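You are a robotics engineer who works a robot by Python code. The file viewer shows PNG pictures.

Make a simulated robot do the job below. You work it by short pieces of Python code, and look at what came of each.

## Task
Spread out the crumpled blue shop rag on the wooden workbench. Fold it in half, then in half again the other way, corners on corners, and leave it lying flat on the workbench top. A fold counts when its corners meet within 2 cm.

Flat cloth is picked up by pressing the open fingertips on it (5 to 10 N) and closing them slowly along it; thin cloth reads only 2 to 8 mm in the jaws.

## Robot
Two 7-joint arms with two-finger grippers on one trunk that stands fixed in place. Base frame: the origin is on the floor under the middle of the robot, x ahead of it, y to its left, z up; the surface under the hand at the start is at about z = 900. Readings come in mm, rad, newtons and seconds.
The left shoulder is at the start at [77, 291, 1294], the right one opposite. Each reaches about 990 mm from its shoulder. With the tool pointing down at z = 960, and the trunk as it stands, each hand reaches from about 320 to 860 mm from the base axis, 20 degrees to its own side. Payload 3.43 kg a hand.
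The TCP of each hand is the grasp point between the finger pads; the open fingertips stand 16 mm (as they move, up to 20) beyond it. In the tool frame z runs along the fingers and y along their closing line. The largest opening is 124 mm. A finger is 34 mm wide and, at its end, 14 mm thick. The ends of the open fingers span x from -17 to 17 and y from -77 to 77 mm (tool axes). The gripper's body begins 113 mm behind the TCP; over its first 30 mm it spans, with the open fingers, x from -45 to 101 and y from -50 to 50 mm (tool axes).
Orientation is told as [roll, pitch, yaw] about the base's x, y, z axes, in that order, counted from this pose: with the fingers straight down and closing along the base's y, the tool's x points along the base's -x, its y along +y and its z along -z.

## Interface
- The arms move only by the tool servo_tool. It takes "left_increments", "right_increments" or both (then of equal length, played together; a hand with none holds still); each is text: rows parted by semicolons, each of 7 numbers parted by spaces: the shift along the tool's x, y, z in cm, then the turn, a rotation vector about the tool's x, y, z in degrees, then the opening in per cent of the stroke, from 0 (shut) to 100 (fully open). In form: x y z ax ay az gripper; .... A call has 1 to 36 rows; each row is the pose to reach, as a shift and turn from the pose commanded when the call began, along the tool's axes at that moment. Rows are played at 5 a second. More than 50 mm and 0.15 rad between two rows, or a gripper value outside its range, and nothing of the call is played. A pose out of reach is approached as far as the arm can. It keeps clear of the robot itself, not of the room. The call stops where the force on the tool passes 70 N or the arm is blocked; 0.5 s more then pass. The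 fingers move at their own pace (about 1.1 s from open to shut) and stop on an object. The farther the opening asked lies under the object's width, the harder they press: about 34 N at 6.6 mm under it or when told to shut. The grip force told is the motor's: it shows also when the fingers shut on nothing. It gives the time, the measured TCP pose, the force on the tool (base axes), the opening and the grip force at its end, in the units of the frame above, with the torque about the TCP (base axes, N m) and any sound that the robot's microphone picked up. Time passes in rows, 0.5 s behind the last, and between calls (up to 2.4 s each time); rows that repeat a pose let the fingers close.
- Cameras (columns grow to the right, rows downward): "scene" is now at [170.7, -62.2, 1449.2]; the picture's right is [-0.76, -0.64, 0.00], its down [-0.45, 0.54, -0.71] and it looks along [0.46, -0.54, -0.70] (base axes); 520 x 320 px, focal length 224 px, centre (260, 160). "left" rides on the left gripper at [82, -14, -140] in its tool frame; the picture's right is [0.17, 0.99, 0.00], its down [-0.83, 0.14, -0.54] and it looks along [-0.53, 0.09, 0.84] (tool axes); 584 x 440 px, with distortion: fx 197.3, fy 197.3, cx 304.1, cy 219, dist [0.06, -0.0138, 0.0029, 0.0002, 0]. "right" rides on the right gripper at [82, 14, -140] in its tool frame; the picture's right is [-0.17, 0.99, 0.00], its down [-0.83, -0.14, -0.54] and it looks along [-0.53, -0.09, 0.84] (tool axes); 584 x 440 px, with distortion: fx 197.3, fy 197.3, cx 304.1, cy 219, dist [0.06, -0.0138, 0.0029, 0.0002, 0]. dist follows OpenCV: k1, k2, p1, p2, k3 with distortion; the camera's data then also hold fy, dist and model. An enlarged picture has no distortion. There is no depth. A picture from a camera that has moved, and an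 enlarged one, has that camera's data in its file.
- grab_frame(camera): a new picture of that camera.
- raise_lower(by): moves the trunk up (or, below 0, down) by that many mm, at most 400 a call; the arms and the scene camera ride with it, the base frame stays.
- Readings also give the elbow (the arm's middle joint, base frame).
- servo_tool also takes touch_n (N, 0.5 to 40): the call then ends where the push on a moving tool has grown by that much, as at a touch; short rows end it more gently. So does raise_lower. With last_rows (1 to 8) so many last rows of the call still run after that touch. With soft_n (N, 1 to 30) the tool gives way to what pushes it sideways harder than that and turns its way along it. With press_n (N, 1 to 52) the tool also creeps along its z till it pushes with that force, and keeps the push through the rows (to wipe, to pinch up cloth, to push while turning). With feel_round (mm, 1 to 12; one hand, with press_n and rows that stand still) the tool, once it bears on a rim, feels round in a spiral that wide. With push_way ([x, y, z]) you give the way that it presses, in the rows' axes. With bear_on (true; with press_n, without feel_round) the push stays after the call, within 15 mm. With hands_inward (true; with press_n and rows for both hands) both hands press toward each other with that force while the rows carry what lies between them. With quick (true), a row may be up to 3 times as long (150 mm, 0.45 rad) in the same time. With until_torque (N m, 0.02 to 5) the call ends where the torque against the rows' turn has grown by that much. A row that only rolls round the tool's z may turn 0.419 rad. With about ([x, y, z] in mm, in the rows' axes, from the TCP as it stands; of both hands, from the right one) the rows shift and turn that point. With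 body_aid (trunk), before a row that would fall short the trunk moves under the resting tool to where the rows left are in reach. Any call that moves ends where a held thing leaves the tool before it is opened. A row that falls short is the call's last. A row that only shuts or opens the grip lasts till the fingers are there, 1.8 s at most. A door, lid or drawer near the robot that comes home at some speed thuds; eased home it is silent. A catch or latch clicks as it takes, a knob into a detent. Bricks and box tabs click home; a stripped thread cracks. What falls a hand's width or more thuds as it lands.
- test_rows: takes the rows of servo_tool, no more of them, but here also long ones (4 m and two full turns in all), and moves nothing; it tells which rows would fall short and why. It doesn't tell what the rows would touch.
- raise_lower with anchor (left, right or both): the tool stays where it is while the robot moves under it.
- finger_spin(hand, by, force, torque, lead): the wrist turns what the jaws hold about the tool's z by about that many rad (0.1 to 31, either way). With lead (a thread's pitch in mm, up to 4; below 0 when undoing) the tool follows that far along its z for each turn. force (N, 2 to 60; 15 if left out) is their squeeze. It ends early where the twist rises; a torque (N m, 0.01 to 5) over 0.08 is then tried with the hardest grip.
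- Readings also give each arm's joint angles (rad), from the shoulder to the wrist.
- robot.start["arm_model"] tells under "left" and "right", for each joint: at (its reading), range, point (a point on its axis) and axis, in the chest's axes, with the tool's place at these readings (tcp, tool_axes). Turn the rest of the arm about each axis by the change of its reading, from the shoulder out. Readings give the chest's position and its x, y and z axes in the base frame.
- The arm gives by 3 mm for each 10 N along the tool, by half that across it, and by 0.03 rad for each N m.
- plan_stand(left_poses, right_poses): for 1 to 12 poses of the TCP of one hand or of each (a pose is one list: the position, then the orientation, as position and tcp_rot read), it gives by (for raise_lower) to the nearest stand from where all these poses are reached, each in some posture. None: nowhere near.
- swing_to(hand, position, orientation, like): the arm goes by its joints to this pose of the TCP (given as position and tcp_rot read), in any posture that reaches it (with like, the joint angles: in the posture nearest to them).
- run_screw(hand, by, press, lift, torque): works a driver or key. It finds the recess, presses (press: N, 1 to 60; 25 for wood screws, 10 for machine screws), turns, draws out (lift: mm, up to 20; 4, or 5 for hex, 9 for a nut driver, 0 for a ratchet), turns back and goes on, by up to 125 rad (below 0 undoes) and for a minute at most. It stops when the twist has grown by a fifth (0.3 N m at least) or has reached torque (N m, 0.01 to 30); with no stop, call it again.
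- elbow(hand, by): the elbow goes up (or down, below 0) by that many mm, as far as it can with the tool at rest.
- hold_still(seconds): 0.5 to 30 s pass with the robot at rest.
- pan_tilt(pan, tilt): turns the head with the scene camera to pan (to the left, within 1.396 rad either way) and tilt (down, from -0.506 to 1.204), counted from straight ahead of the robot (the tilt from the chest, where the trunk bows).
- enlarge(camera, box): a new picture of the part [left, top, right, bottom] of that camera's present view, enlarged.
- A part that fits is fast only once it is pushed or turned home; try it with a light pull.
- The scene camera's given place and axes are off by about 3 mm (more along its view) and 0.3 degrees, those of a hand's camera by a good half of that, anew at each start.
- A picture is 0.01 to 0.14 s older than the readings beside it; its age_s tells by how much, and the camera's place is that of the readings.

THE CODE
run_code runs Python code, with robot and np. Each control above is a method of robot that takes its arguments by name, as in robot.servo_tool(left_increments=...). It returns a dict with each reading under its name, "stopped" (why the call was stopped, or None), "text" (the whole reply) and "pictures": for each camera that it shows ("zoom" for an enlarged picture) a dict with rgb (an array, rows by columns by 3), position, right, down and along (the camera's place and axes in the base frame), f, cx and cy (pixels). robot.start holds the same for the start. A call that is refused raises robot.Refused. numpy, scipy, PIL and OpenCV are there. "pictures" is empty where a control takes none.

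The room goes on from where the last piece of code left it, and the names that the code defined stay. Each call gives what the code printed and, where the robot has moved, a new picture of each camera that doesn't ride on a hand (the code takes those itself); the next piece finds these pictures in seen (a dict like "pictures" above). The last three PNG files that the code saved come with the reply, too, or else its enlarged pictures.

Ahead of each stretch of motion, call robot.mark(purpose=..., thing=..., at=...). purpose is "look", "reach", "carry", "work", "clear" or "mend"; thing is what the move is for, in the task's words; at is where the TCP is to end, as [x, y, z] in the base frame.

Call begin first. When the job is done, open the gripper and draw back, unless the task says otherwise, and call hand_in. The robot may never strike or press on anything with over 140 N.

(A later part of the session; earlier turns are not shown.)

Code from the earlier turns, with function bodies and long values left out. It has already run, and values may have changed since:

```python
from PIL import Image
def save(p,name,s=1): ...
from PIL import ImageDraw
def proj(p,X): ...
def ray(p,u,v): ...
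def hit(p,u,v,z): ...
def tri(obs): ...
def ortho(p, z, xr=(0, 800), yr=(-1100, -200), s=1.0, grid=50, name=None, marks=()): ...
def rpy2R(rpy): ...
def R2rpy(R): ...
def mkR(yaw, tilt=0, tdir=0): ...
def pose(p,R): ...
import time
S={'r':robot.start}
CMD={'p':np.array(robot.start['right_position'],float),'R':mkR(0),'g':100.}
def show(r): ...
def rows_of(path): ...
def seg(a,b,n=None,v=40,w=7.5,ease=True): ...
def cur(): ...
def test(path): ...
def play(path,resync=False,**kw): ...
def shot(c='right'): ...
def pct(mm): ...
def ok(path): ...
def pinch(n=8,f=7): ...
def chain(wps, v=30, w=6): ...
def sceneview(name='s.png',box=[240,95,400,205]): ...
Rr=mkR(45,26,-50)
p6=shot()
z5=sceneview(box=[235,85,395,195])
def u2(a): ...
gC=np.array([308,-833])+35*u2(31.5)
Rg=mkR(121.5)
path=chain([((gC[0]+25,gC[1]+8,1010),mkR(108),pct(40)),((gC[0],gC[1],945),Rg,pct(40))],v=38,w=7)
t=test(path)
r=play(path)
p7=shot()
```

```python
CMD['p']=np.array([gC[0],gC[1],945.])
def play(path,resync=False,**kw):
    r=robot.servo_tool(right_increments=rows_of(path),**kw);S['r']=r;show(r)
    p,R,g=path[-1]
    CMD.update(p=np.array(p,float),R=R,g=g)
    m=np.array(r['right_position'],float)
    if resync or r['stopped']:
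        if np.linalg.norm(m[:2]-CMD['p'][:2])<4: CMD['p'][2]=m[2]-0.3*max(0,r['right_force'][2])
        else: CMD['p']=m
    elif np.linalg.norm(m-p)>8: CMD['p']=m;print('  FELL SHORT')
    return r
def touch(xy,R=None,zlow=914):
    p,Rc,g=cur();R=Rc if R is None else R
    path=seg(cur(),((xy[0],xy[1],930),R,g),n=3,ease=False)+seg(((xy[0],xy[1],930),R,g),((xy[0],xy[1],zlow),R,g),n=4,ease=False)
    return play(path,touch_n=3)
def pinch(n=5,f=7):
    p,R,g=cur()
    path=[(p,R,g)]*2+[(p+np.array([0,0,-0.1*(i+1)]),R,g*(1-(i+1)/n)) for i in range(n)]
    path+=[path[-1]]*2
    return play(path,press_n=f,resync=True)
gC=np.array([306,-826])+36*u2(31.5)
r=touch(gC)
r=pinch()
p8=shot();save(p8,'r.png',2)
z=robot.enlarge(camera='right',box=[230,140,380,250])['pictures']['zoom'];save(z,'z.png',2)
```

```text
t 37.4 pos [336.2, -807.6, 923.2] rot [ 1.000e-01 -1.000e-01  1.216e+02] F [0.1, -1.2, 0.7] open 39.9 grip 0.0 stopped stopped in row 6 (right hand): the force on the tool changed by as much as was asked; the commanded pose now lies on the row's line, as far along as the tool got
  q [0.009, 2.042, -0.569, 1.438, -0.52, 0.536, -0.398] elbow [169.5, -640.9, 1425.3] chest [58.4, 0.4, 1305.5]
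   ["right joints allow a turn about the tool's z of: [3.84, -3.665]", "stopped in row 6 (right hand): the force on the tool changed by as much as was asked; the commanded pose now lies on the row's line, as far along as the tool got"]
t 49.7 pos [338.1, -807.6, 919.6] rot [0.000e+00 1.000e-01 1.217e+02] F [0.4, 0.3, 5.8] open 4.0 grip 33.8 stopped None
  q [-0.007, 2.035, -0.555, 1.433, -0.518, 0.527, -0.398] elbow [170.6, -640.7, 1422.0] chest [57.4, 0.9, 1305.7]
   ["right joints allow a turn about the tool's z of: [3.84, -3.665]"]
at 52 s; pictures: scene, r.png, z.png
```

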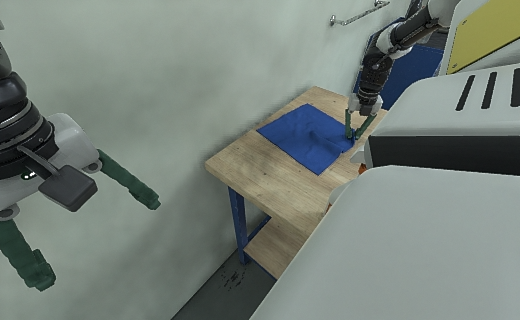

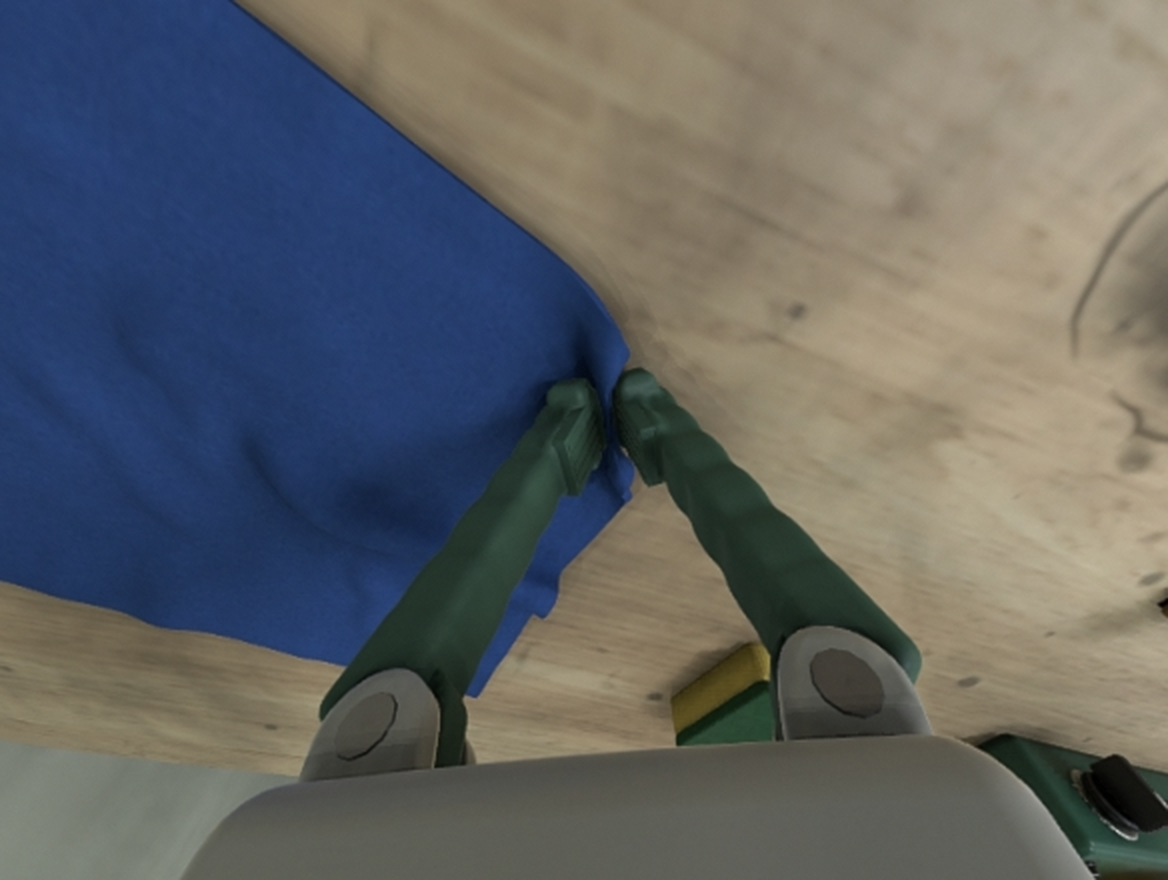

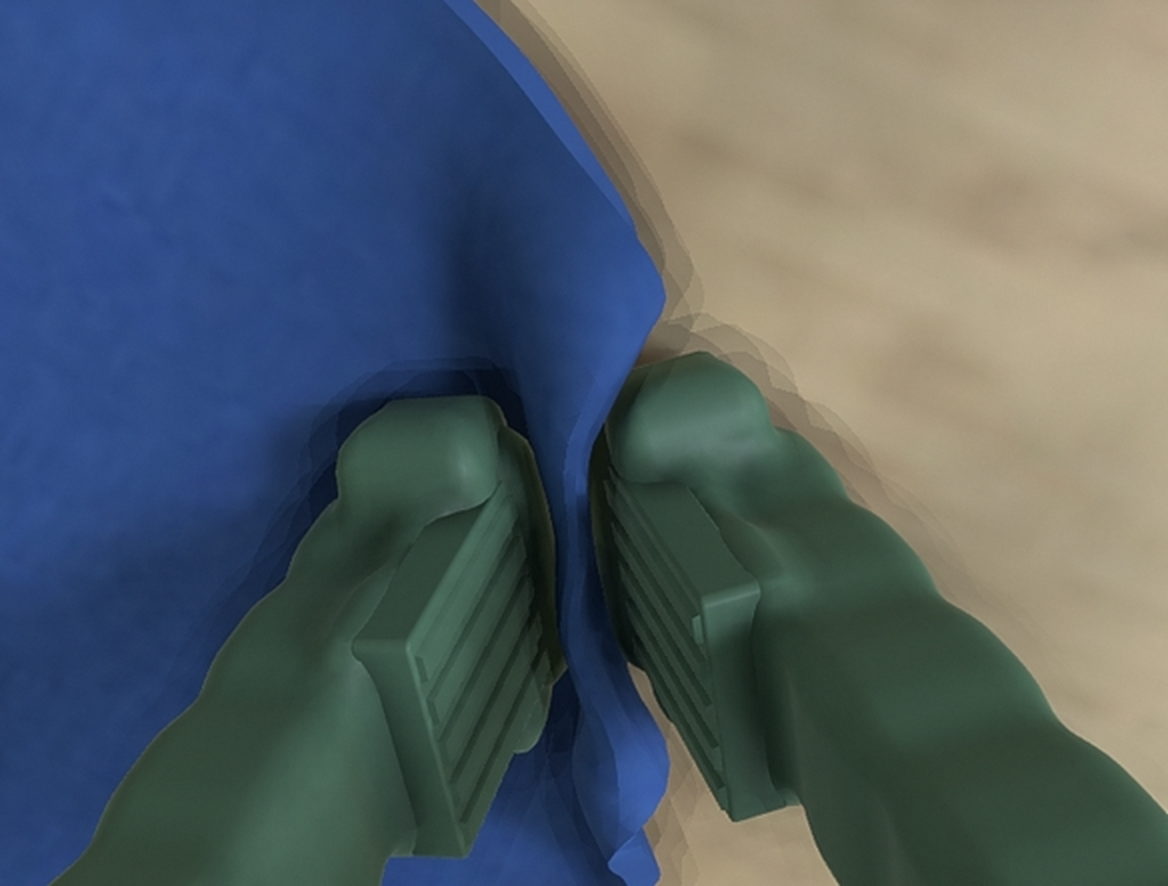

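```python
p,R,g=cur()
tgt=(p[0]-24,p[1]-30,930)
robot.mark(purpose='work',thing='spread the blue shop rag: pull its near right corner out',at=list(tgt))
r=play(chain([((p[0]-3,p[1]-3,929),R,0),(tgt,R,0)],v=8))
p8=shot();save(p8,'r.png',2);z5=sceneview(box=[235,85,395,195])
ortho(z5,905,name='o1.png',xr=(150,700),yr=(-1000,-350),s=1.5)
```

```text
t 54.3 pos [312.1, -836.7, 928.0] rot [1.000e-01 0.000e+00 1.217e+02] F [0.8, 0.4, 0.6] open 4.0 grip 33.8 stopped None
  q [0.044, 2.026, -0.651, 1.372, -0.497, 0.586, -0.456] elbow [163.0, -646.6, 1424.1] chest [57.5, -0.5, 1305.3]
   ["right joints allow a turn about the tool's z of: [3.84, -3.665]"]
at 56 s; pictures: scene, r.png, s.png, o1.png
```

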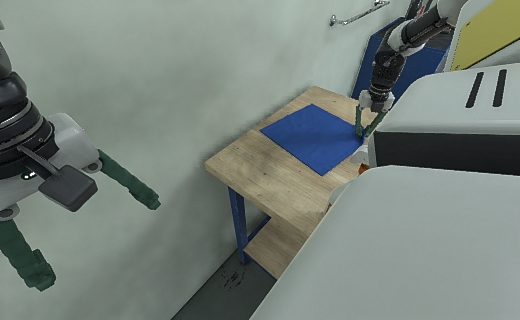

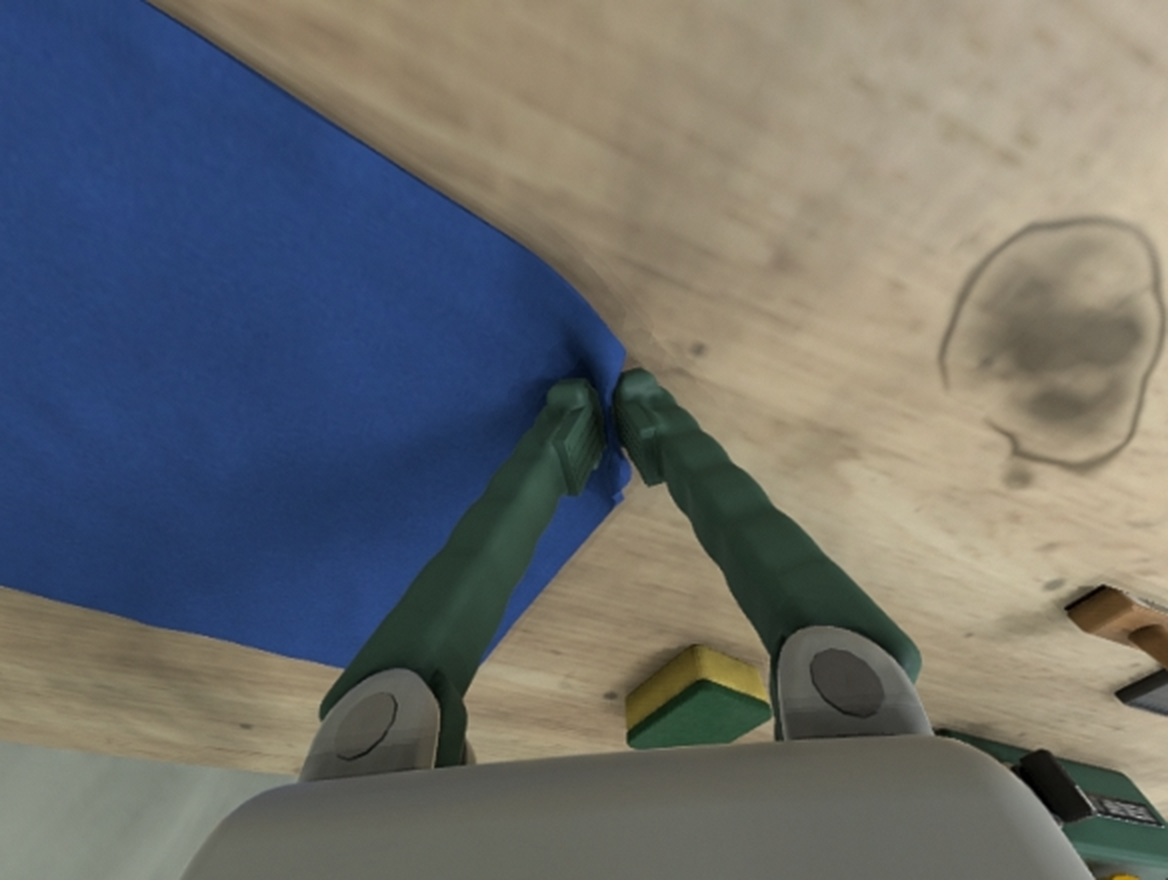

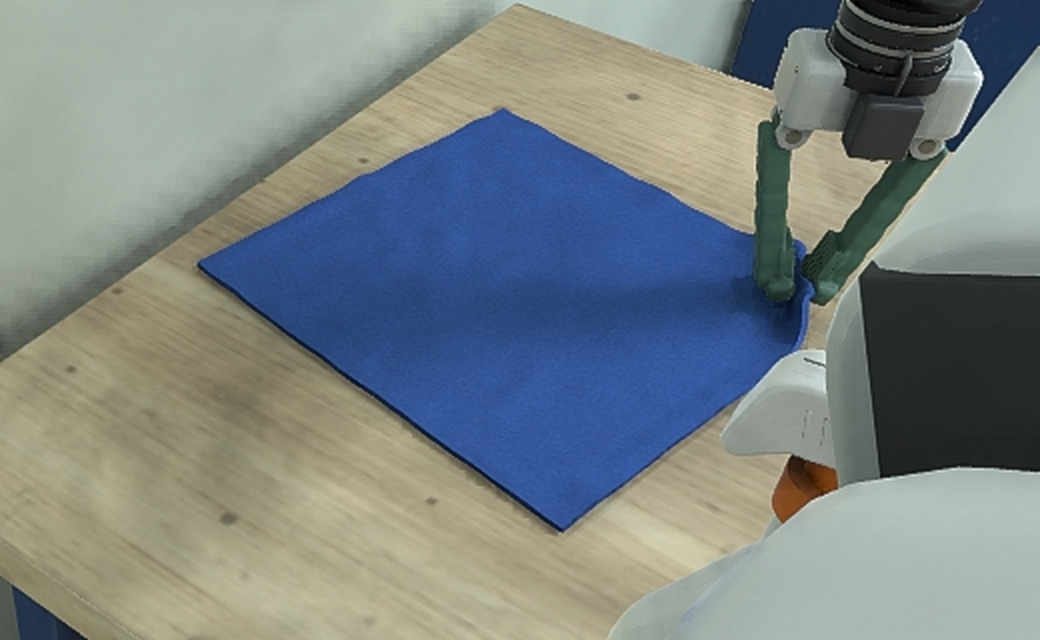

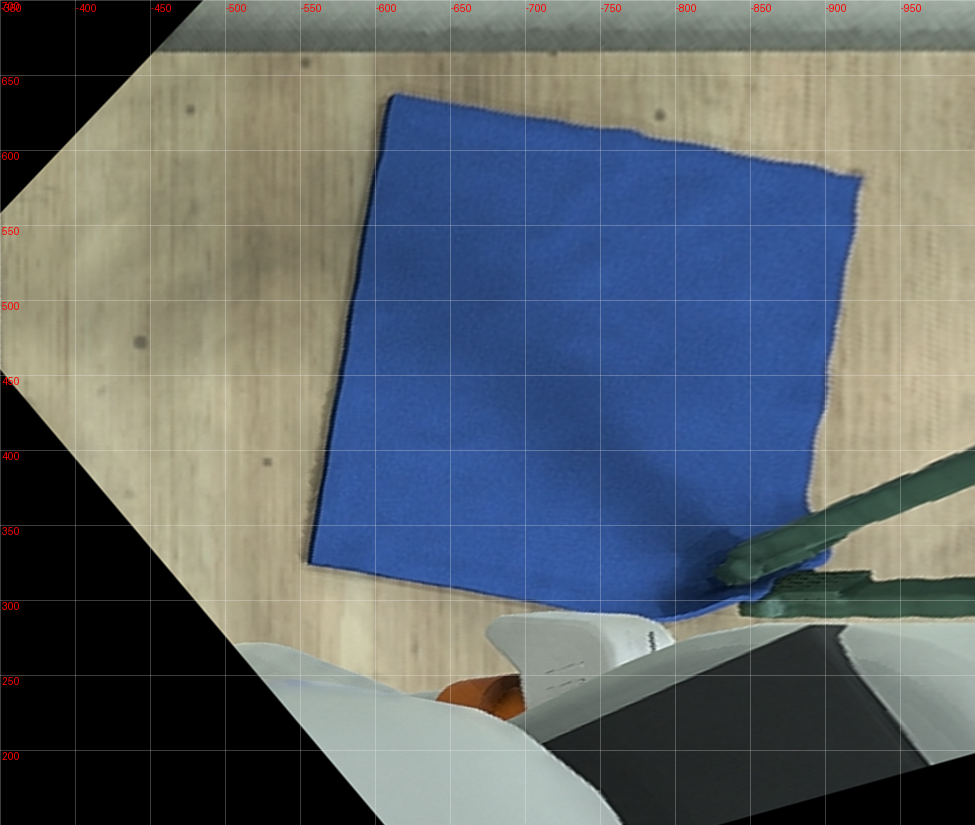

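```python
import importlib.util,os
print({m:bool(importlib.util.find_spec(m)) for m in ['numba','matplotlib','skimage']},os.cpu_count())
```

```text
{'numba': False, 'matplotlib': False, 'skimage': False} 2
at 56 s; pictures: none, as the robot has not moved
```

```python
import scipy.sparse as sp
from scipy.spatial import cKDTree
class Cloth:
    def __init__(s,n=21,L=0.316,c=0.013,mu=0.6,shear=0.25):
        s.n=n;s.L=L;h=L/(n-1);s.h=h;s.mu=mu
        I,J=np.meshgrid(np.arange(n),np.arange(n),indexing='ij')
        s.uv=np.stack([I.ravel()*h,J.ravel()*h],1)
        s.x=np.c_[s.uv,np.zeros(n*n)];s.v=np.zeros_like(s.x)
        id=np.arange(n*n).reshape(n,n);s.id=id
        E=[np.c_[id[:-1].ravel(),id[1:].ravel()],np.c_[id[:,:-1].ravel(),id[:,1:].ravel()]]
        Sh=[np.c_[id[:-1,:-1].ravel(),id[1:,1:].ravel()],np.c_[id[1:,:-1].ravel(),id[:-1,1:].ravel()]]
        k=9.81*L/0.012/h/h
        s.k=np.r_[np.full(sum(map(len,E)),k),np.full(sum(map(len,Sh)),k*shear/2)]
        E=np.vstack(E+Sh);m=len(E)
        s.D=sp.csr_matrix((np.r_[-np.ones(m),np.ones(m)],(np.r_[np.arange(m),np.arange(m)],np.r_[E[:,0],E[:,1]])),shape=(m,n*n));s.DT=s.D.T.tocsr()
        s.l0=np.linalg.norm(s.D@s.x,axis=1)
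        d2=sp.diags([1,-2,1],[0,1,2],shape=(n-2,n));d1=sp.diags([-1,1],[0,1],shape=(n-1,n));e=sp.eye(n)
        A=sp.kron(d2,e);B=sp.kron(e,d2);C=sp.kron(d1,d1)
        s.K=((A.T@A+B.T@B+2*C.T@C)*9.81*c**3/h**4).tocsr()
        s.dt=0.55/np.sqrt(k*(1+shear));s.layer=None;s.frames=[]
    def run(s,T,grip=None,traj=None,floor=None):
        dt=s.dt;N=int(T/dt);x,v=s.x,s.v
        fl=np.zeros(len(x)) if floor is None else floor
        for i in range(N):
            d=s.D@x;l=np.sqrt((d*d).sum(1));u=d/l[:,None]
            dv=s.D@v
            f=s.k*(l-s.l0)+s.k*dt*0.5*(dv*u).sum(1)
            a=-(s.DT@(u*f[:,None]))-s.K@(x+0.004*v)-4*v;a[:,2]-=9.81
            v+=a*dt
            pen=np.maximum(0,(fl-x[:,2])/dt-v[:,2]);pen=np.minimum(pen,np.maximum(0,-v[:,2])+0.02)
            v[:,2]+=pen
            vt=np.sqrt(v[:,0]**2+v[:,1]**2)+1e-12
            v[:,:2]*=np.maximum(0,1-s.mu*pen/vt)[:,None]
            if grip is not None: v[grip]=(traj((i+1)/N)-x[grip])/dt
            x+=v*dt
    def draw(s,size=300,lo=-0.06,hi=0.376):
        I=Image.new('RGB',(size,size),(200,180,140));D=ImageDraw.Draw(I);id=s.id
        q=np.stack([id[:-1,:-1].ravel(),id[1:,:-1].ravel(),id[1:,1:].ravel(),id[:-1,1:].ravel()],1)
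        X=s.x[q];nn=np.cross(X[:,2]-X[:,0],X[:,3]-X[:,1]);nn/=np.linalg.norm(nn,axis=1)[:,None]
        for k in np.argsort(X[:,:,2].mean(1)+1e-4*s.uv[q].mean(1)[:,1]):
            b=0.45+0.55*abs(nn[k]@np.array([.3,.3,.9]))
            col=(int(60*b),int(100*b),int(230*b)) if nn[k,2]>0 else (int(230*b),int(110*b),int(90*b))
            D.polygon([((p[0]-lo)/(hi-lo)*size,size-(p[1]-lo)/(hi-lo)*size) for p in X[k]],fill=col)
        for c in [id[0,0],id[-1,0],id[0,-1],id[-1,-1]]:
            p=s.x[c];a,b=(p[0]-lo)/(hi-lo)*size,size-(p[1]-lo)/(hi-lo)*size;D.ellipse([a-3,b-3,a+3,b+3],outline=(255,255,0))
        return I
def sheet(rows,name):
    w=max(len(r) for r in rows);sz=rows[0][0].size[0]
    I=Image.new('RGB',(w*sz,len(rows)*sz))
    for i,r in enumerate(rows):
        for j,im in enumerate(r): I.paste(im,(j*sz,i*sz))
    I.save(name)
def carry(c,grip,pts,T,floor=None,snaps=3,ang=None):
    # pts: way of the grip's middle; ang: turn about x of the gripped patch along the way
    x0=c.x[grip].copy();m=x0.mean(0);pts=np.vstack([m,np.array(pts)])
    Ls=np.r_[0,np.cumsum(np.linalg.norm(np.diff(pts,axis=0),axis=1))];Ls/=Ls[-1];ims=[]
    for k in range(snaps):
        def tr(t):
            t=(k+t)/snaps
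            return x0-m+np.array([np.interp(t,Ls,pts[:,j]) for j in range(3)])
        c.run(T/snaps,grip,tr,floor);ims.append(c.draw(240))
    c.run(0.3,grip,lambda t:x0-m+pts[-1],floor)
    return ims
t0=time.time();rows=[]
for H in [0.04,0.08,0.12,0.15]:
    c=Cloth();n=c.n;L=c.L
    grip=c.id[9:12,-2];fl=np.where(c.uv[:,1]>L/2+0.01,0.002,0)
    y0=L-c.h;y1=c.h;tt=np.linspace(0,np.pi,13)[1:]
    pts=[(L/2,L/2+(y0-L/2)*np.cos(t),H*np.sin(t)+0.008*t/np.pi) for t in tt]
    ims=carry(c,grip,pts,3.0,fl,4);c.run(0.6,floor=fl);ims.append(c.draw(240));rows.append(ims)
    print(H,np.round(1000*c.x[[c.id[0,0],c.id[0,-1],c.id[-1,0],c.id[-1,-1]]]).tolist(),time.time()-t0)
sheet(rows,'sim.png')
```

```text
0.04 [[-0.0, -0.0, 0.0], [95.0, 145.0, 2.0], [316.0, -0.0, 0.0], [221.0, 145.0, 2.0]] 4.208568096160889
0.08 [[0.0, -1.0, 0.0], [0.0, 30.0, 2.0], [316.0, -1.0, 0.0], [316.0, 30.0, 2.0]] 7.39812445640564
0.12 [[-0.0, -1.0, 0.0], [0.0, 31.0, 2.0], [316.0, -1.0, 0.0], [316.0, 31.0, 2.0]] 10.276615142822266
0.15 [[-0.0, 1.0, 0.0], [0.0, 33.0, 2.0], [316.0, 1.0, 0.0], [316.0, 33.0, 2.0]] 13.604305028915405
at 56 s; pictures: sim.png
```

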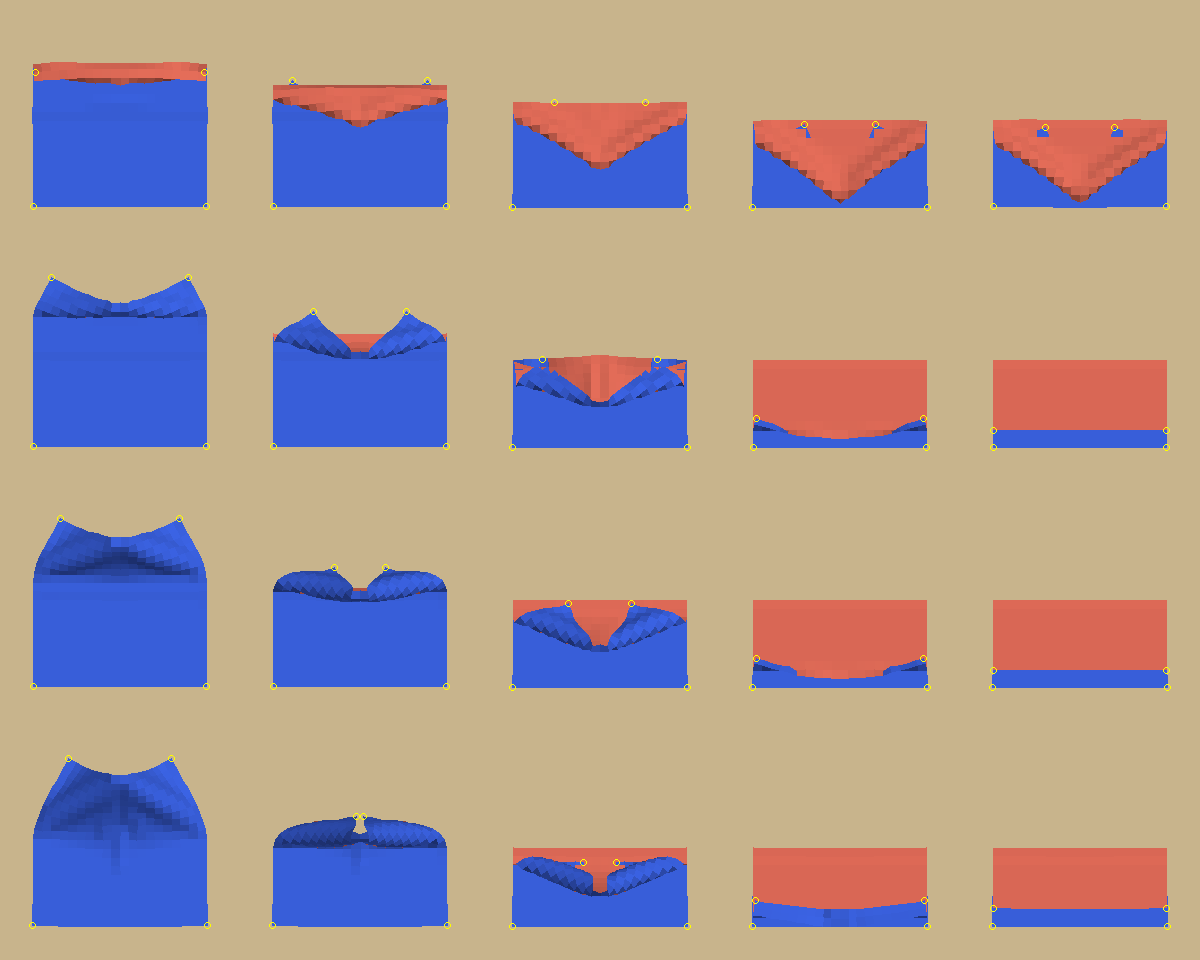

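```python
def fold_sim(H,cb,shear,tilt,n=21,T=3.0,mu=0.6,zend=0.008):
    c=Cloth(n=n,c=cb,shear=shear,mu=mu);L=c.L;h=c.h;m=n//2
    grip=c.id[m-1:m+2,-2:].ravel();fl=np.where(c.uv[:,1]>L/2+0.01,0.002,0)
    loc=c.x[grip]-c.x[c.id[m,-2]];y0=L-h;ims=[]
    def patch(p,a):
        return p+np.c_[loc[:,0],loc[:,1]*np.cos(a),loc[:,1]*np.sin(a)]
    c.run(0.3,grip,lambda t:patch(np.array([L/2,y0,0.003*t]),t*np.pi/2),fl)
    def tr(t):
        a=np.pi*t
        return patch(np.array([L/2,L/2+(y0-L/2)*np.cos(a),0.003+H*np.sin(a)+zend*t]),np.pi/2+np.radians(tilt)*min(1,t*1.3))
    for k in range(4):
        c.run(T/4,grip,lambda t:tr((k+t)/4),fl)
        if k>0: ims.append(c.draw(150))
    c.run(0.3,grip,lambda t:tr(1),fl);c.run(0.6,floor=fl);ims.append(c.draw(150))
    return ims,np.round(1000*(c.x[[c.id[0,-1],c.id[-1,-1]]]-c.x[[c.id[0,0],c.id[-1,0]]])[:,:2]).tolist()
t0=time.time();rows=[]
for cb,sh in [(0.008,0.02),(0.013,0.02)]:
  for H in [0.08,0.11,0.135]:
    row=[]
    for tilt in [0,45]:
        ims,e=fold_sim(H,cb,sh,tilt);row+=ims;print(cb,sh,H,tilt,e)
    rows.append(row)
sheet(rows,'sim.png');print(time.time()-t0)
```

```text
0.008 0.02 0.08 0 [[115.0, 146.0], [-115.0, 146.0]]
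0.008 0.02 0.08 45 [[7.0, 65.0], [-7.0, 65.0]]
0.008 0.02 0.11 0 [[142.0, 139.0], [-142.0, 139.0]]
0.008 0.02 0.11 45 [[136.0, 129.0], [-136.0, 129.0]]
0.008 0.02 0.135 0 [[144.0, 117.0], [-144.0, 117.0]]
0.008 0.02 0.135 45 [[135.0, 100.0], [-135.0, 100.0]]
0.013 0.02 0.08 0 [[103.0, 142.0], [-103.0, 142.0]]
0.013 0.02 0.08 45 [[0.0, 4.0], [-0.0, 4.0]]
0.013 0.02 0.11 0 [[123.0, 134.0], [-123.0, 134.0]]
0.013 0.02 0.11 45 [[2.0, 0.0], [-2.0, 0.0]]
0.013 0.02 0.135 0 [[143.0, 120.0], [-143.0, 120.0]]
0.013 0.02 0.135 45 [[159.0, 102.0], [-159.0, 102.0]]
36.74218440055847
at 56 s; pictures: sim.png
```

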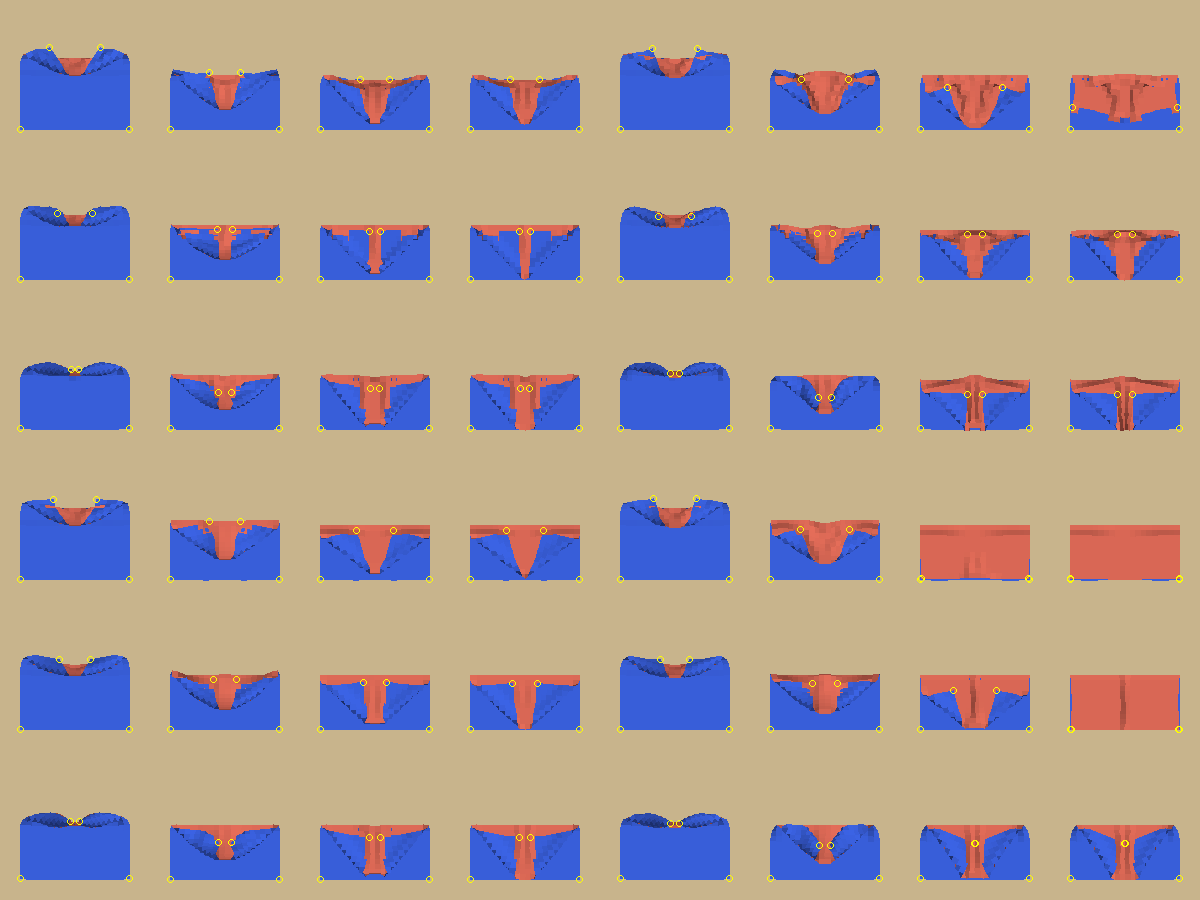

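```python
t0=time.time();rows=[]
for cb,sh in [(0.007,0.2),(0.010,0.2)]:
  for H in [0.06,0.085,0.115]:
    row=[]
    for tilt in [20,55]:
        ims,e=fold_sim(H,cb,sh,tilt,n=25);row+=ims;print(cb,sh,H,tilt,e)
    rows.append(row)
sheet(rows,'sim.png');print(time.time()-t0)
```

```text
0.007 0.2 0.06 20 [[0.0, 26.0], [-0.0, 26.0]]
0.007 0.2 0.06 55 [[2.0, -0.0], [-3.0, -1.0]]
0.007 0.2 0.085 20 [[0.0, 26.0], [-0.0, 26.0]]
0.007 0.2 0.085 55 [[10.0, 12.0], [-10.0, 12.0]]
0.007 0.2 0.115 20 [[0.0, 15.0], [-0.0, 15.0]]
0.007 0.2 0.115 55 [[4.0, 56.0], [-4.0, 56.0]]
0.01 0.2 0.06 20 [[0.0, -0.0], [-0.0, -0.0]]
0.01 0.2 0.06 55 [[3.0, -1.0], [-3.0, -1.0]]
0.01 0.2 0.085 20 [[0.0, -0.0], [-0.0, -0.0]]
0.01 0.2 0.085 55 [[9.0, -6.0], [-9.0, -6.0]]
0.01 0.2 0.115 20 [[0.0, 31.0], [-0.0, 31.0]]
0.01 0.2 0.115 55 [[29.0, -25.0], [-29.0, -25.0]]
69.33008766174316
at 56 s; pictures: sim.png
```

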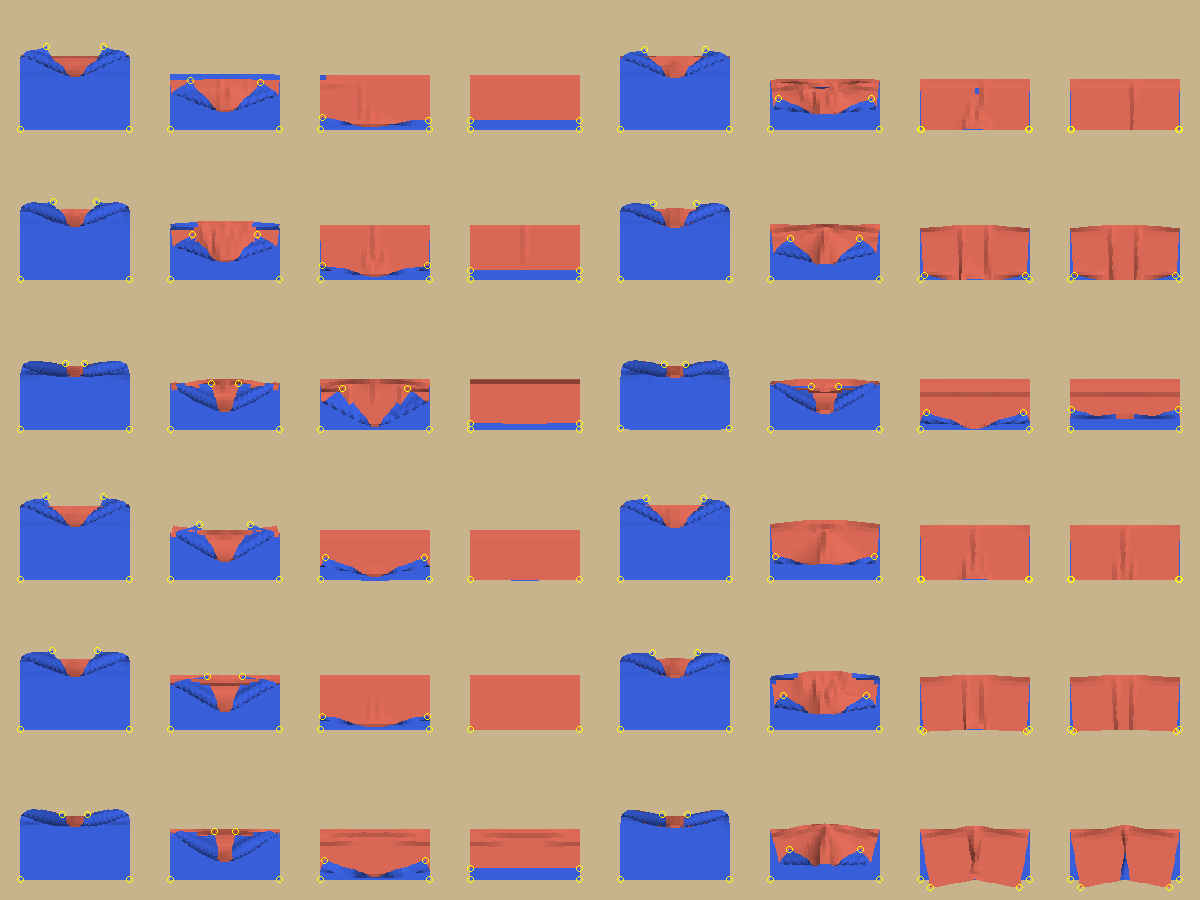

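```python
def fold_sim2(H,cb,shear,tilt,k,n=25,T=3.0,mu=0.6,zend=0.012,over=0.0):
    # k: cells from the edge to the ridge of the pinch
    c=Cloth(n=n,c=cb,shear=shear,mu=mu);L=c.L;h=c.h;m=n//2
    grip=c.id[m-1:m+2][:,[n-2-k,n-1-k,n-k]].ravel();fl=np.where(c.uv[:,1]>L/2+0.01,0.002,0)
    loc=c.x[grip]-c.x[c.id[m,n-1-k]];y0=L-k*h;ims=[]
    def patch(p,b,a):
        y=loc[:,1]*np.cos(b);z=(h-abs(loc[:,1]))*np.sin(b)
        return p+np.c_[loc[:,0],y*np.cos(a)-z*np.sin(a),y*np.sin(a)+z*np.cos(a)]
    c.run(0.8,grip,lambda t:patch(np.array([L/2,y0,0]),t*1.42,0),fl)
    ye=h+(k+1)*h-over
    def tr(t):
        a=np.pi*t
        return patch(np.array([L/2,(y0+ye)/2+(y0-ye)/2*np.cos(a),H*np.sin(a)+zend*t]),1.42,np.radians(tilt)*min(1,t*1.3))
    for j in range(4):
        c.run(T/4,grip,lambda t:tr((j+t)/4),fl)
        if j>0: ims.append(c.draw(150))
    c.run(0.3,grip,lambda t:tr(1),fl);c.run(0.9,floor=fl);ims.append(c.draw(150))
    return ims,np.round(1000*(c.x[[c.id[0,-1],c.id[-1,-1]]]-c.x[[c.id[0,0],c.id[-1,0]]])[:,:2]).tolist()
t0=time.time();rows=[]
for cb,sh in [(0.009,0.15)]:
 for k in [1,2,3]:
  for H in [0.055,0.08]:
    row=[]
    for tilt in [20,55]:
        ims,e=fold_sim2(H,cb,sh,tilt,k);row+=ims;print(k,H,tilt,e)
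    rows.append(row)
sheet(rows,'sim.png');print(time.time()-t0)
```

```text
1 0.055 20 [[6.0, 80.0], [-6.0, 80.0]]
1 0.055 55 [[4.0, 56.0], [-4.0, 56.0]]
1 0.08 20 [[27.0, 116.0], [-27.0, 116.0]]
1 0.08 55 [[13.0, 88.0], [-4.0, 52.0]]
2 0.055 20 [[52.0, 160.0], [-52.0, 160.0]]
2 0.055 55 [[17.0, 106.0], [-17.0, 106.0]]
2 0.08 20 [[67.0, 161.0], [-67.0, 161.0]]
2 0.08 55 [[14.0, 96.0], [-23.0, 116.0]]
3 0.055 20 [[60.0, 159.0], [-60.0, 159.0]]
3 0.055 55 [[78.0, 172.0], [-77.0, 171.0]]
3 0.08 20 [[86.0, 183.0], [-85.0, 182.0]]
3 0.08 55 [[56.0, 152.0], [-55.0, 151.0]]
83.02681684494019
at 56 s; pictures: sim.png
```

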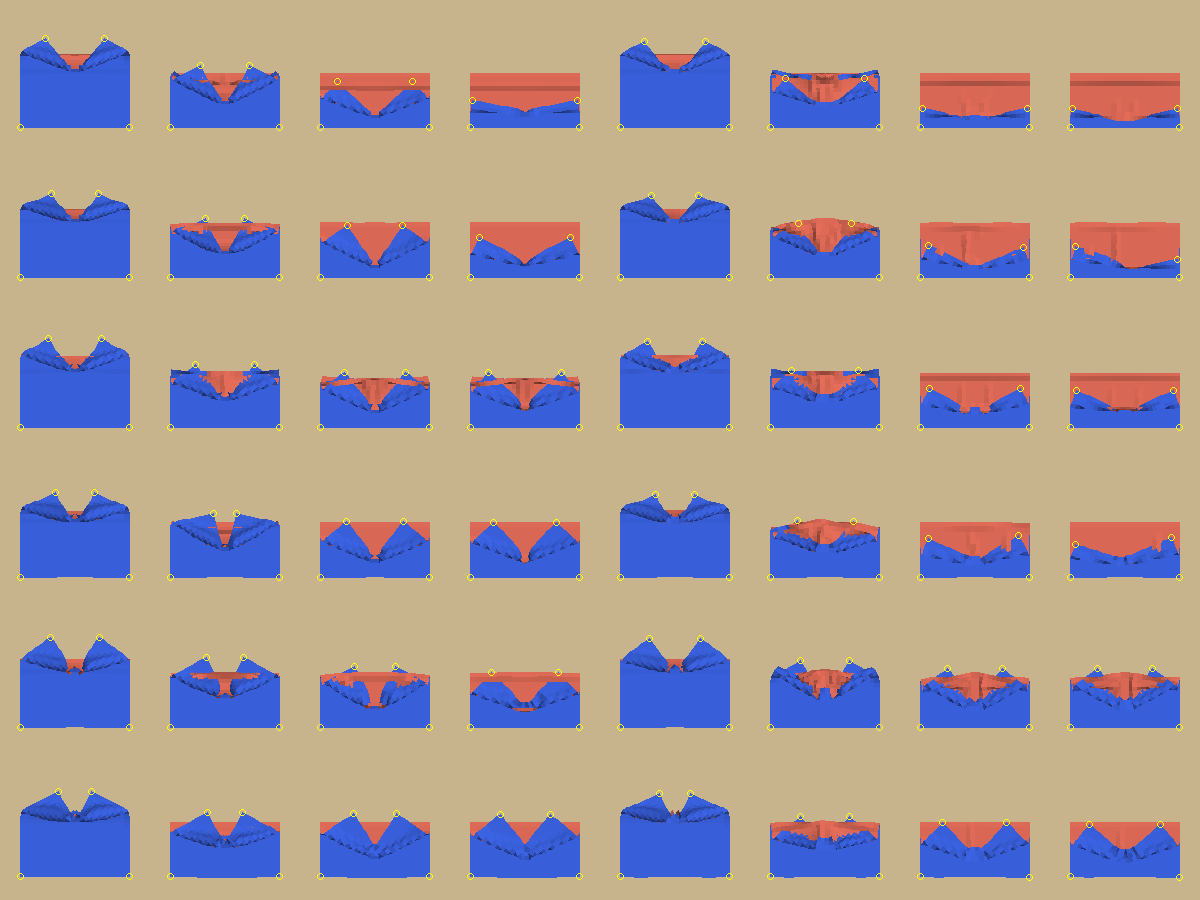

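```python
class Cloth2(Cloth):
    def __init__(s,n=21,L=0.316,c=0.009,mu=0.6,shear=0.15,muc=0.5):
        super().__init__(n,L,c,mu,shear);h=s.h
        d2=sp.diags([1.,-2,1],[0,1,2],shape=(n-2,n));d1=sp.diags([-1.,1],[0,1],shape=(n-1,n));e=sp.eye(n)
        s.A=sp.vstack([sp.kron(d2,e),sp.kron(e,d2)]).tocsr();s.AT=s.A.T.tocsr();C=sp.kron(d1,d1)
        s.kb=9.81*c**3/h**4;s.KT=(2*C.T@C*s.kb).tocsr();s.muc=muc
        s.side=np.zeros((n*n,n*n),np.int8);s.t=0.003
    def pairs(s):
        n=s.n;X=s.x.reshape(n,n,3);N=np.cross(np.gradient(X,axis=0),np.gradient(X,axis=1)).reshape(-1,3)
        N/=np.linalg.norm(N,axis=1)[:,None]+1e-12
        pr=cKDTree(s.x).query_pairs(s.h*0.85,output_type='ndarray')
        pr=pr[np.abs(s.uv[pr[:,0]]-s.uv[pr[:,1]]).max(1)>1.5*s.h]
        i,j=pr[:,0],pr[:,1];nn=N[j]+N[i]*np.sign((N[i]*N[j]).sum(1))[:,None];nn/=np.linalg.norm(nn,axis=1)[:,None]+1e-12
        old=s.side[i,j];new=np.sign(((s.x[i]-s.x[j])*nn).sum(1)).astype(np.int8)
        sd=np.where(old!=0,old,new)
        if hasattr(s,'pi'): s.side[s.pi,s.pj]=0
        s.side[i,j]=sd;s.pi,s.pj=i,j;s.pn=nn*sd[:,None]
    def run(s,T,grip=None,traj=None,floor=None):
        dt=s.dt;N=int(T/dt);x,v=s.x,s.v;M=len(x)
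        for it in range(N):
            if it%8==0: s.pairs()
            d=s.D@x;l=np.sqrt((d*d).sum(1));u=d/l[:,None];dv=s.D@v
            f=s.k*(l-s.l0)+s.k*dt*0.5*(dv*u).sum(1)
            xe=x+0.004*v;b=s.A@xe;th=2*np.arcsin(np.minimum(np.sqrt((b*b).sum(1))/(2*s.h),0.995))+1e-6
            a=-(s.DT@(u*f[:,None]))-s.AT@(b*(s.kb*np.minimum(th/np.sin(th),8))[:,None])-s.KT@xe-4*v;a[:,2]-=9.81
            v+=a*dt
            if len(s.pi):
                i,j,nn=s.pi,s.pj,s.pn;g=((x[i]-x[j])*nn).sum(1)-s.t;rv=v[i]-v[j];vn=(rv*nn).sum(1)
                J=np.maximum(0,np.minimum(-g/dt*0.3,0.05)-vn)*0.2*(g>-0.008)
                rt=rv-vn[:,None]*nn;rl=np.sqrt((rt*rt).sum(1))+1e-9
                imp=nn*J[:,None]-rt*np.minimum(0.2,s.muc*J/rl)[:,None]
                for k in range(3): v[:,k]+=np.bincount(i,imp[:,k],M)-np.bincount(j,imp[:,k],M)
            pen=np.maximum(0,-x[:,2]/dt-v[:,2]);v[:,2]+=pen
            vt=np.sqrt(v[:,0]**2+v[:,1]**2)+1e-12
            v[:,:2]*=np.maximum(0,1-s.mu*pen/vt)[:,None]
            if grip is not None: v[grip]=(traj((it+1)/N)-x[grip])/dt
            x+=v*dt
def move_pt(c,idx,pts,T,snaps=2,sz=170):
    g=np.array([idx]);pts=np.vstack([c.x[idx],np.array(pts)])
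    Ls=np.r_[0,np.cumsum(np.linalg.norm(np.diff(pts,axis=0),axis=1))];Ls/=Ls[-1];ims=[]
    for k in range(snaps):
        c.run(T/snaps,g,lambda t:np.array([[np.interp((k+t)/snaps,Ls,pts[:,j]) for j in range(3)]]));ims.append(c.draw(sz,-0.08,0.396))
    c.run(0.2,g,lambda t:pts[-1:]);c.run(0.4);ims[-1]=c.draw(sz,-0.08,0.396)
    return ims
def arc(a,b,H,zend=0.012,bow=(0,0)):
    tt=np.linspace(0,1,13)[1:];a=np.array(a[:2]);b=np.array(b[:2])
    return [tuple(a+(b-a)*(1-np.cos(np.pi*t))/2+np.array(bow)*np.sin(np.pi*t))+(H*np.sin(np.pi*t)+zend*t,) for t in tt]
def corners(c): return np.round(1000*c.x[[c.id[0,0],c.id[0,-1],c.id[-1,0],c.id[-1,-1]]]).astype(int).tolist()
t0=time.time();rows=[]
for H,bow in [(0.05,(0,0)),(0.09,(0,0)),(0.13,(0,0)),(0.09,(0.08,0))]:
    c=Cloth2();h=c.h;L=c.L;i1=c.id[1,-2];i2=c.id[-2,-2]
    ims=move_pt(c,i1,arc(c.x[i1],(h,h),H,bow=bow),3,3);e1=corners(c)
    ims+=move_pt(c,i2,arc(c.x[i2],(L-h,h),0.06),2.5,3)
    rows.append(ims);print(H,bow,e1,corners(c),time.time()-t0)
sheet(rows,'sim.png')
```

```text
0.05 (0, 0) [[0, -12, 0], [8, 35, 6], [316, 4, 0], [261, 193, 15]] [[0, -11, 0], [0, 8, 5], [316, 4, 0], [312, 12, 6]] 10.690485715866089
0.09 (0, 0) [[0, -2, 0], [0, 28, 5], [316, 2, 0], [210, 242, 0]] [[0, -2, 0], [6, 61, 0], [316, 2, 3], [312, 2, 0]] 20.795607089996338
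0.13 (0, 0) [[1, -9, 0], [3, 19, 0], [317, 11, 0], [189, 263, 0]] [[1, -8, 0], [6, 83, 8], [317, 10, 0], [303, 3, 3]] 31.373937129974365
0.09 (0.08, 0) [[0, 0, 0], [34, 16, 2], [316, 0, 0], [265, 176, 4]] [[0, 1, 0], [34, 18, 0], [316, 0, 0], [310, 33, 6]] 41.74943017959595
at 56 s; pictures: sim.png
```

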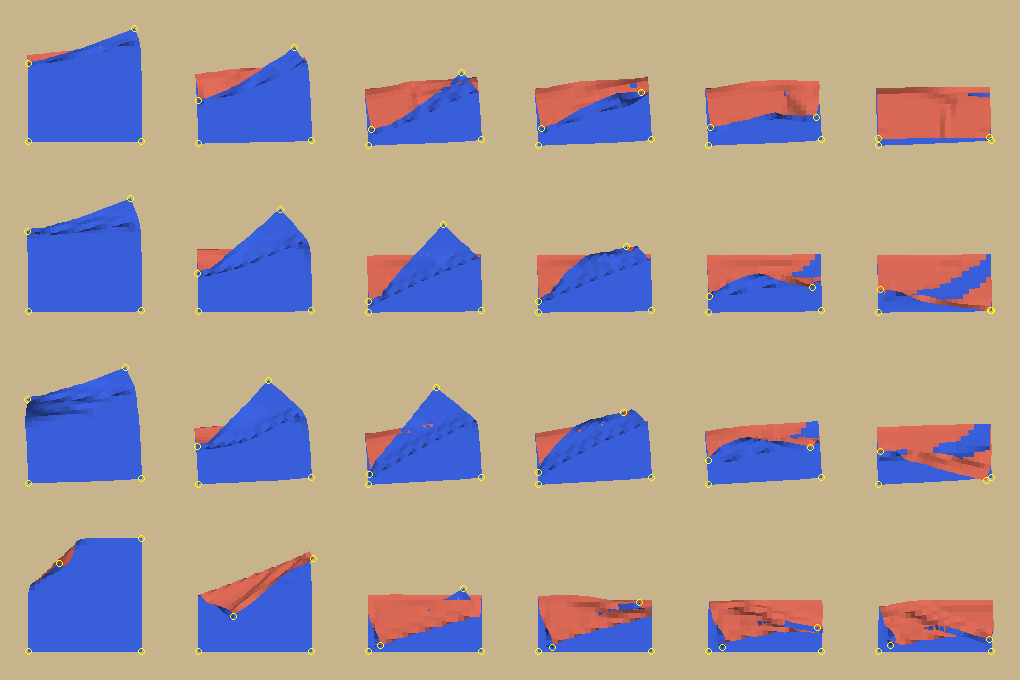

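```python
p,R,g=cur()
tgt=np.array([p[0]-23,p[1]-7,926.5])
robot.mark(purpose='work',thing='spread the blue shop rag: draw it clear of the wall and lay the corner down',at=tgt.tolist())
path=chain([(tgt,R,0)],v=8);path+=[(tgt,R,pct(44))]
r=play(path);relC=np.array(r['right_position'])
p9=shot();save(p9,'r0.png',2)
robot.mark(purpose='clear',thing='blue shop rag',at=[470,-720,1070])
path=chain([(tgt+[3,2,40],R,pct(44)),((470,-720,1070),mkR(124),pct(34))],v=35)
r=play(path)
p10=shot();save(p10,'r.png',2);z5=sceneview(box=[235,85,395,195])
ortho(p10,903.5,name='o1.png',xr=(200,700),yr=(-1000,-480),s=1.8)
ortho(z5,903.5,name='o2.png',xr=(200,700),yr=(-1000,-480),s=1.8)
```

```text
t 58.5 pos [289.6, -844.3, 924.8] rot [1.000e-01 0.000e+00 1.217e+02] F [0.6, -0.1, 0.2] open 43.8 grip 0.0 stopped None
  q [0.106, 2.014, -0.744, 1.381, -0.471, 0.581, -0.478] elbow [152.1, -648.1, 1422.5] chest [57.4, -0.4, 1305.3]
   ["right joints allow a turn about the tool's z of: [3.84, -3.665]"]
t 61.2 pos [469.3, -719.0, 1067.2] rot [-1.00e-01  2.00e-01  1.24e+02] F [0.3, 0.1, 0.1] open 34.1 grip 0.2 stopped None
  q [-0.033, 2.361, -0.321, 1.482, -0.618, 0.742, -0.197] elbow [233.4, -568.8, 1511.4] chest [57.1, -0.7, 1305.4]
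   ["right joints allow a turn about the tool's z of: [3.491, -3.142]"]
at 61 s; pictures: scene, s.png, o1.png, o2.png
```

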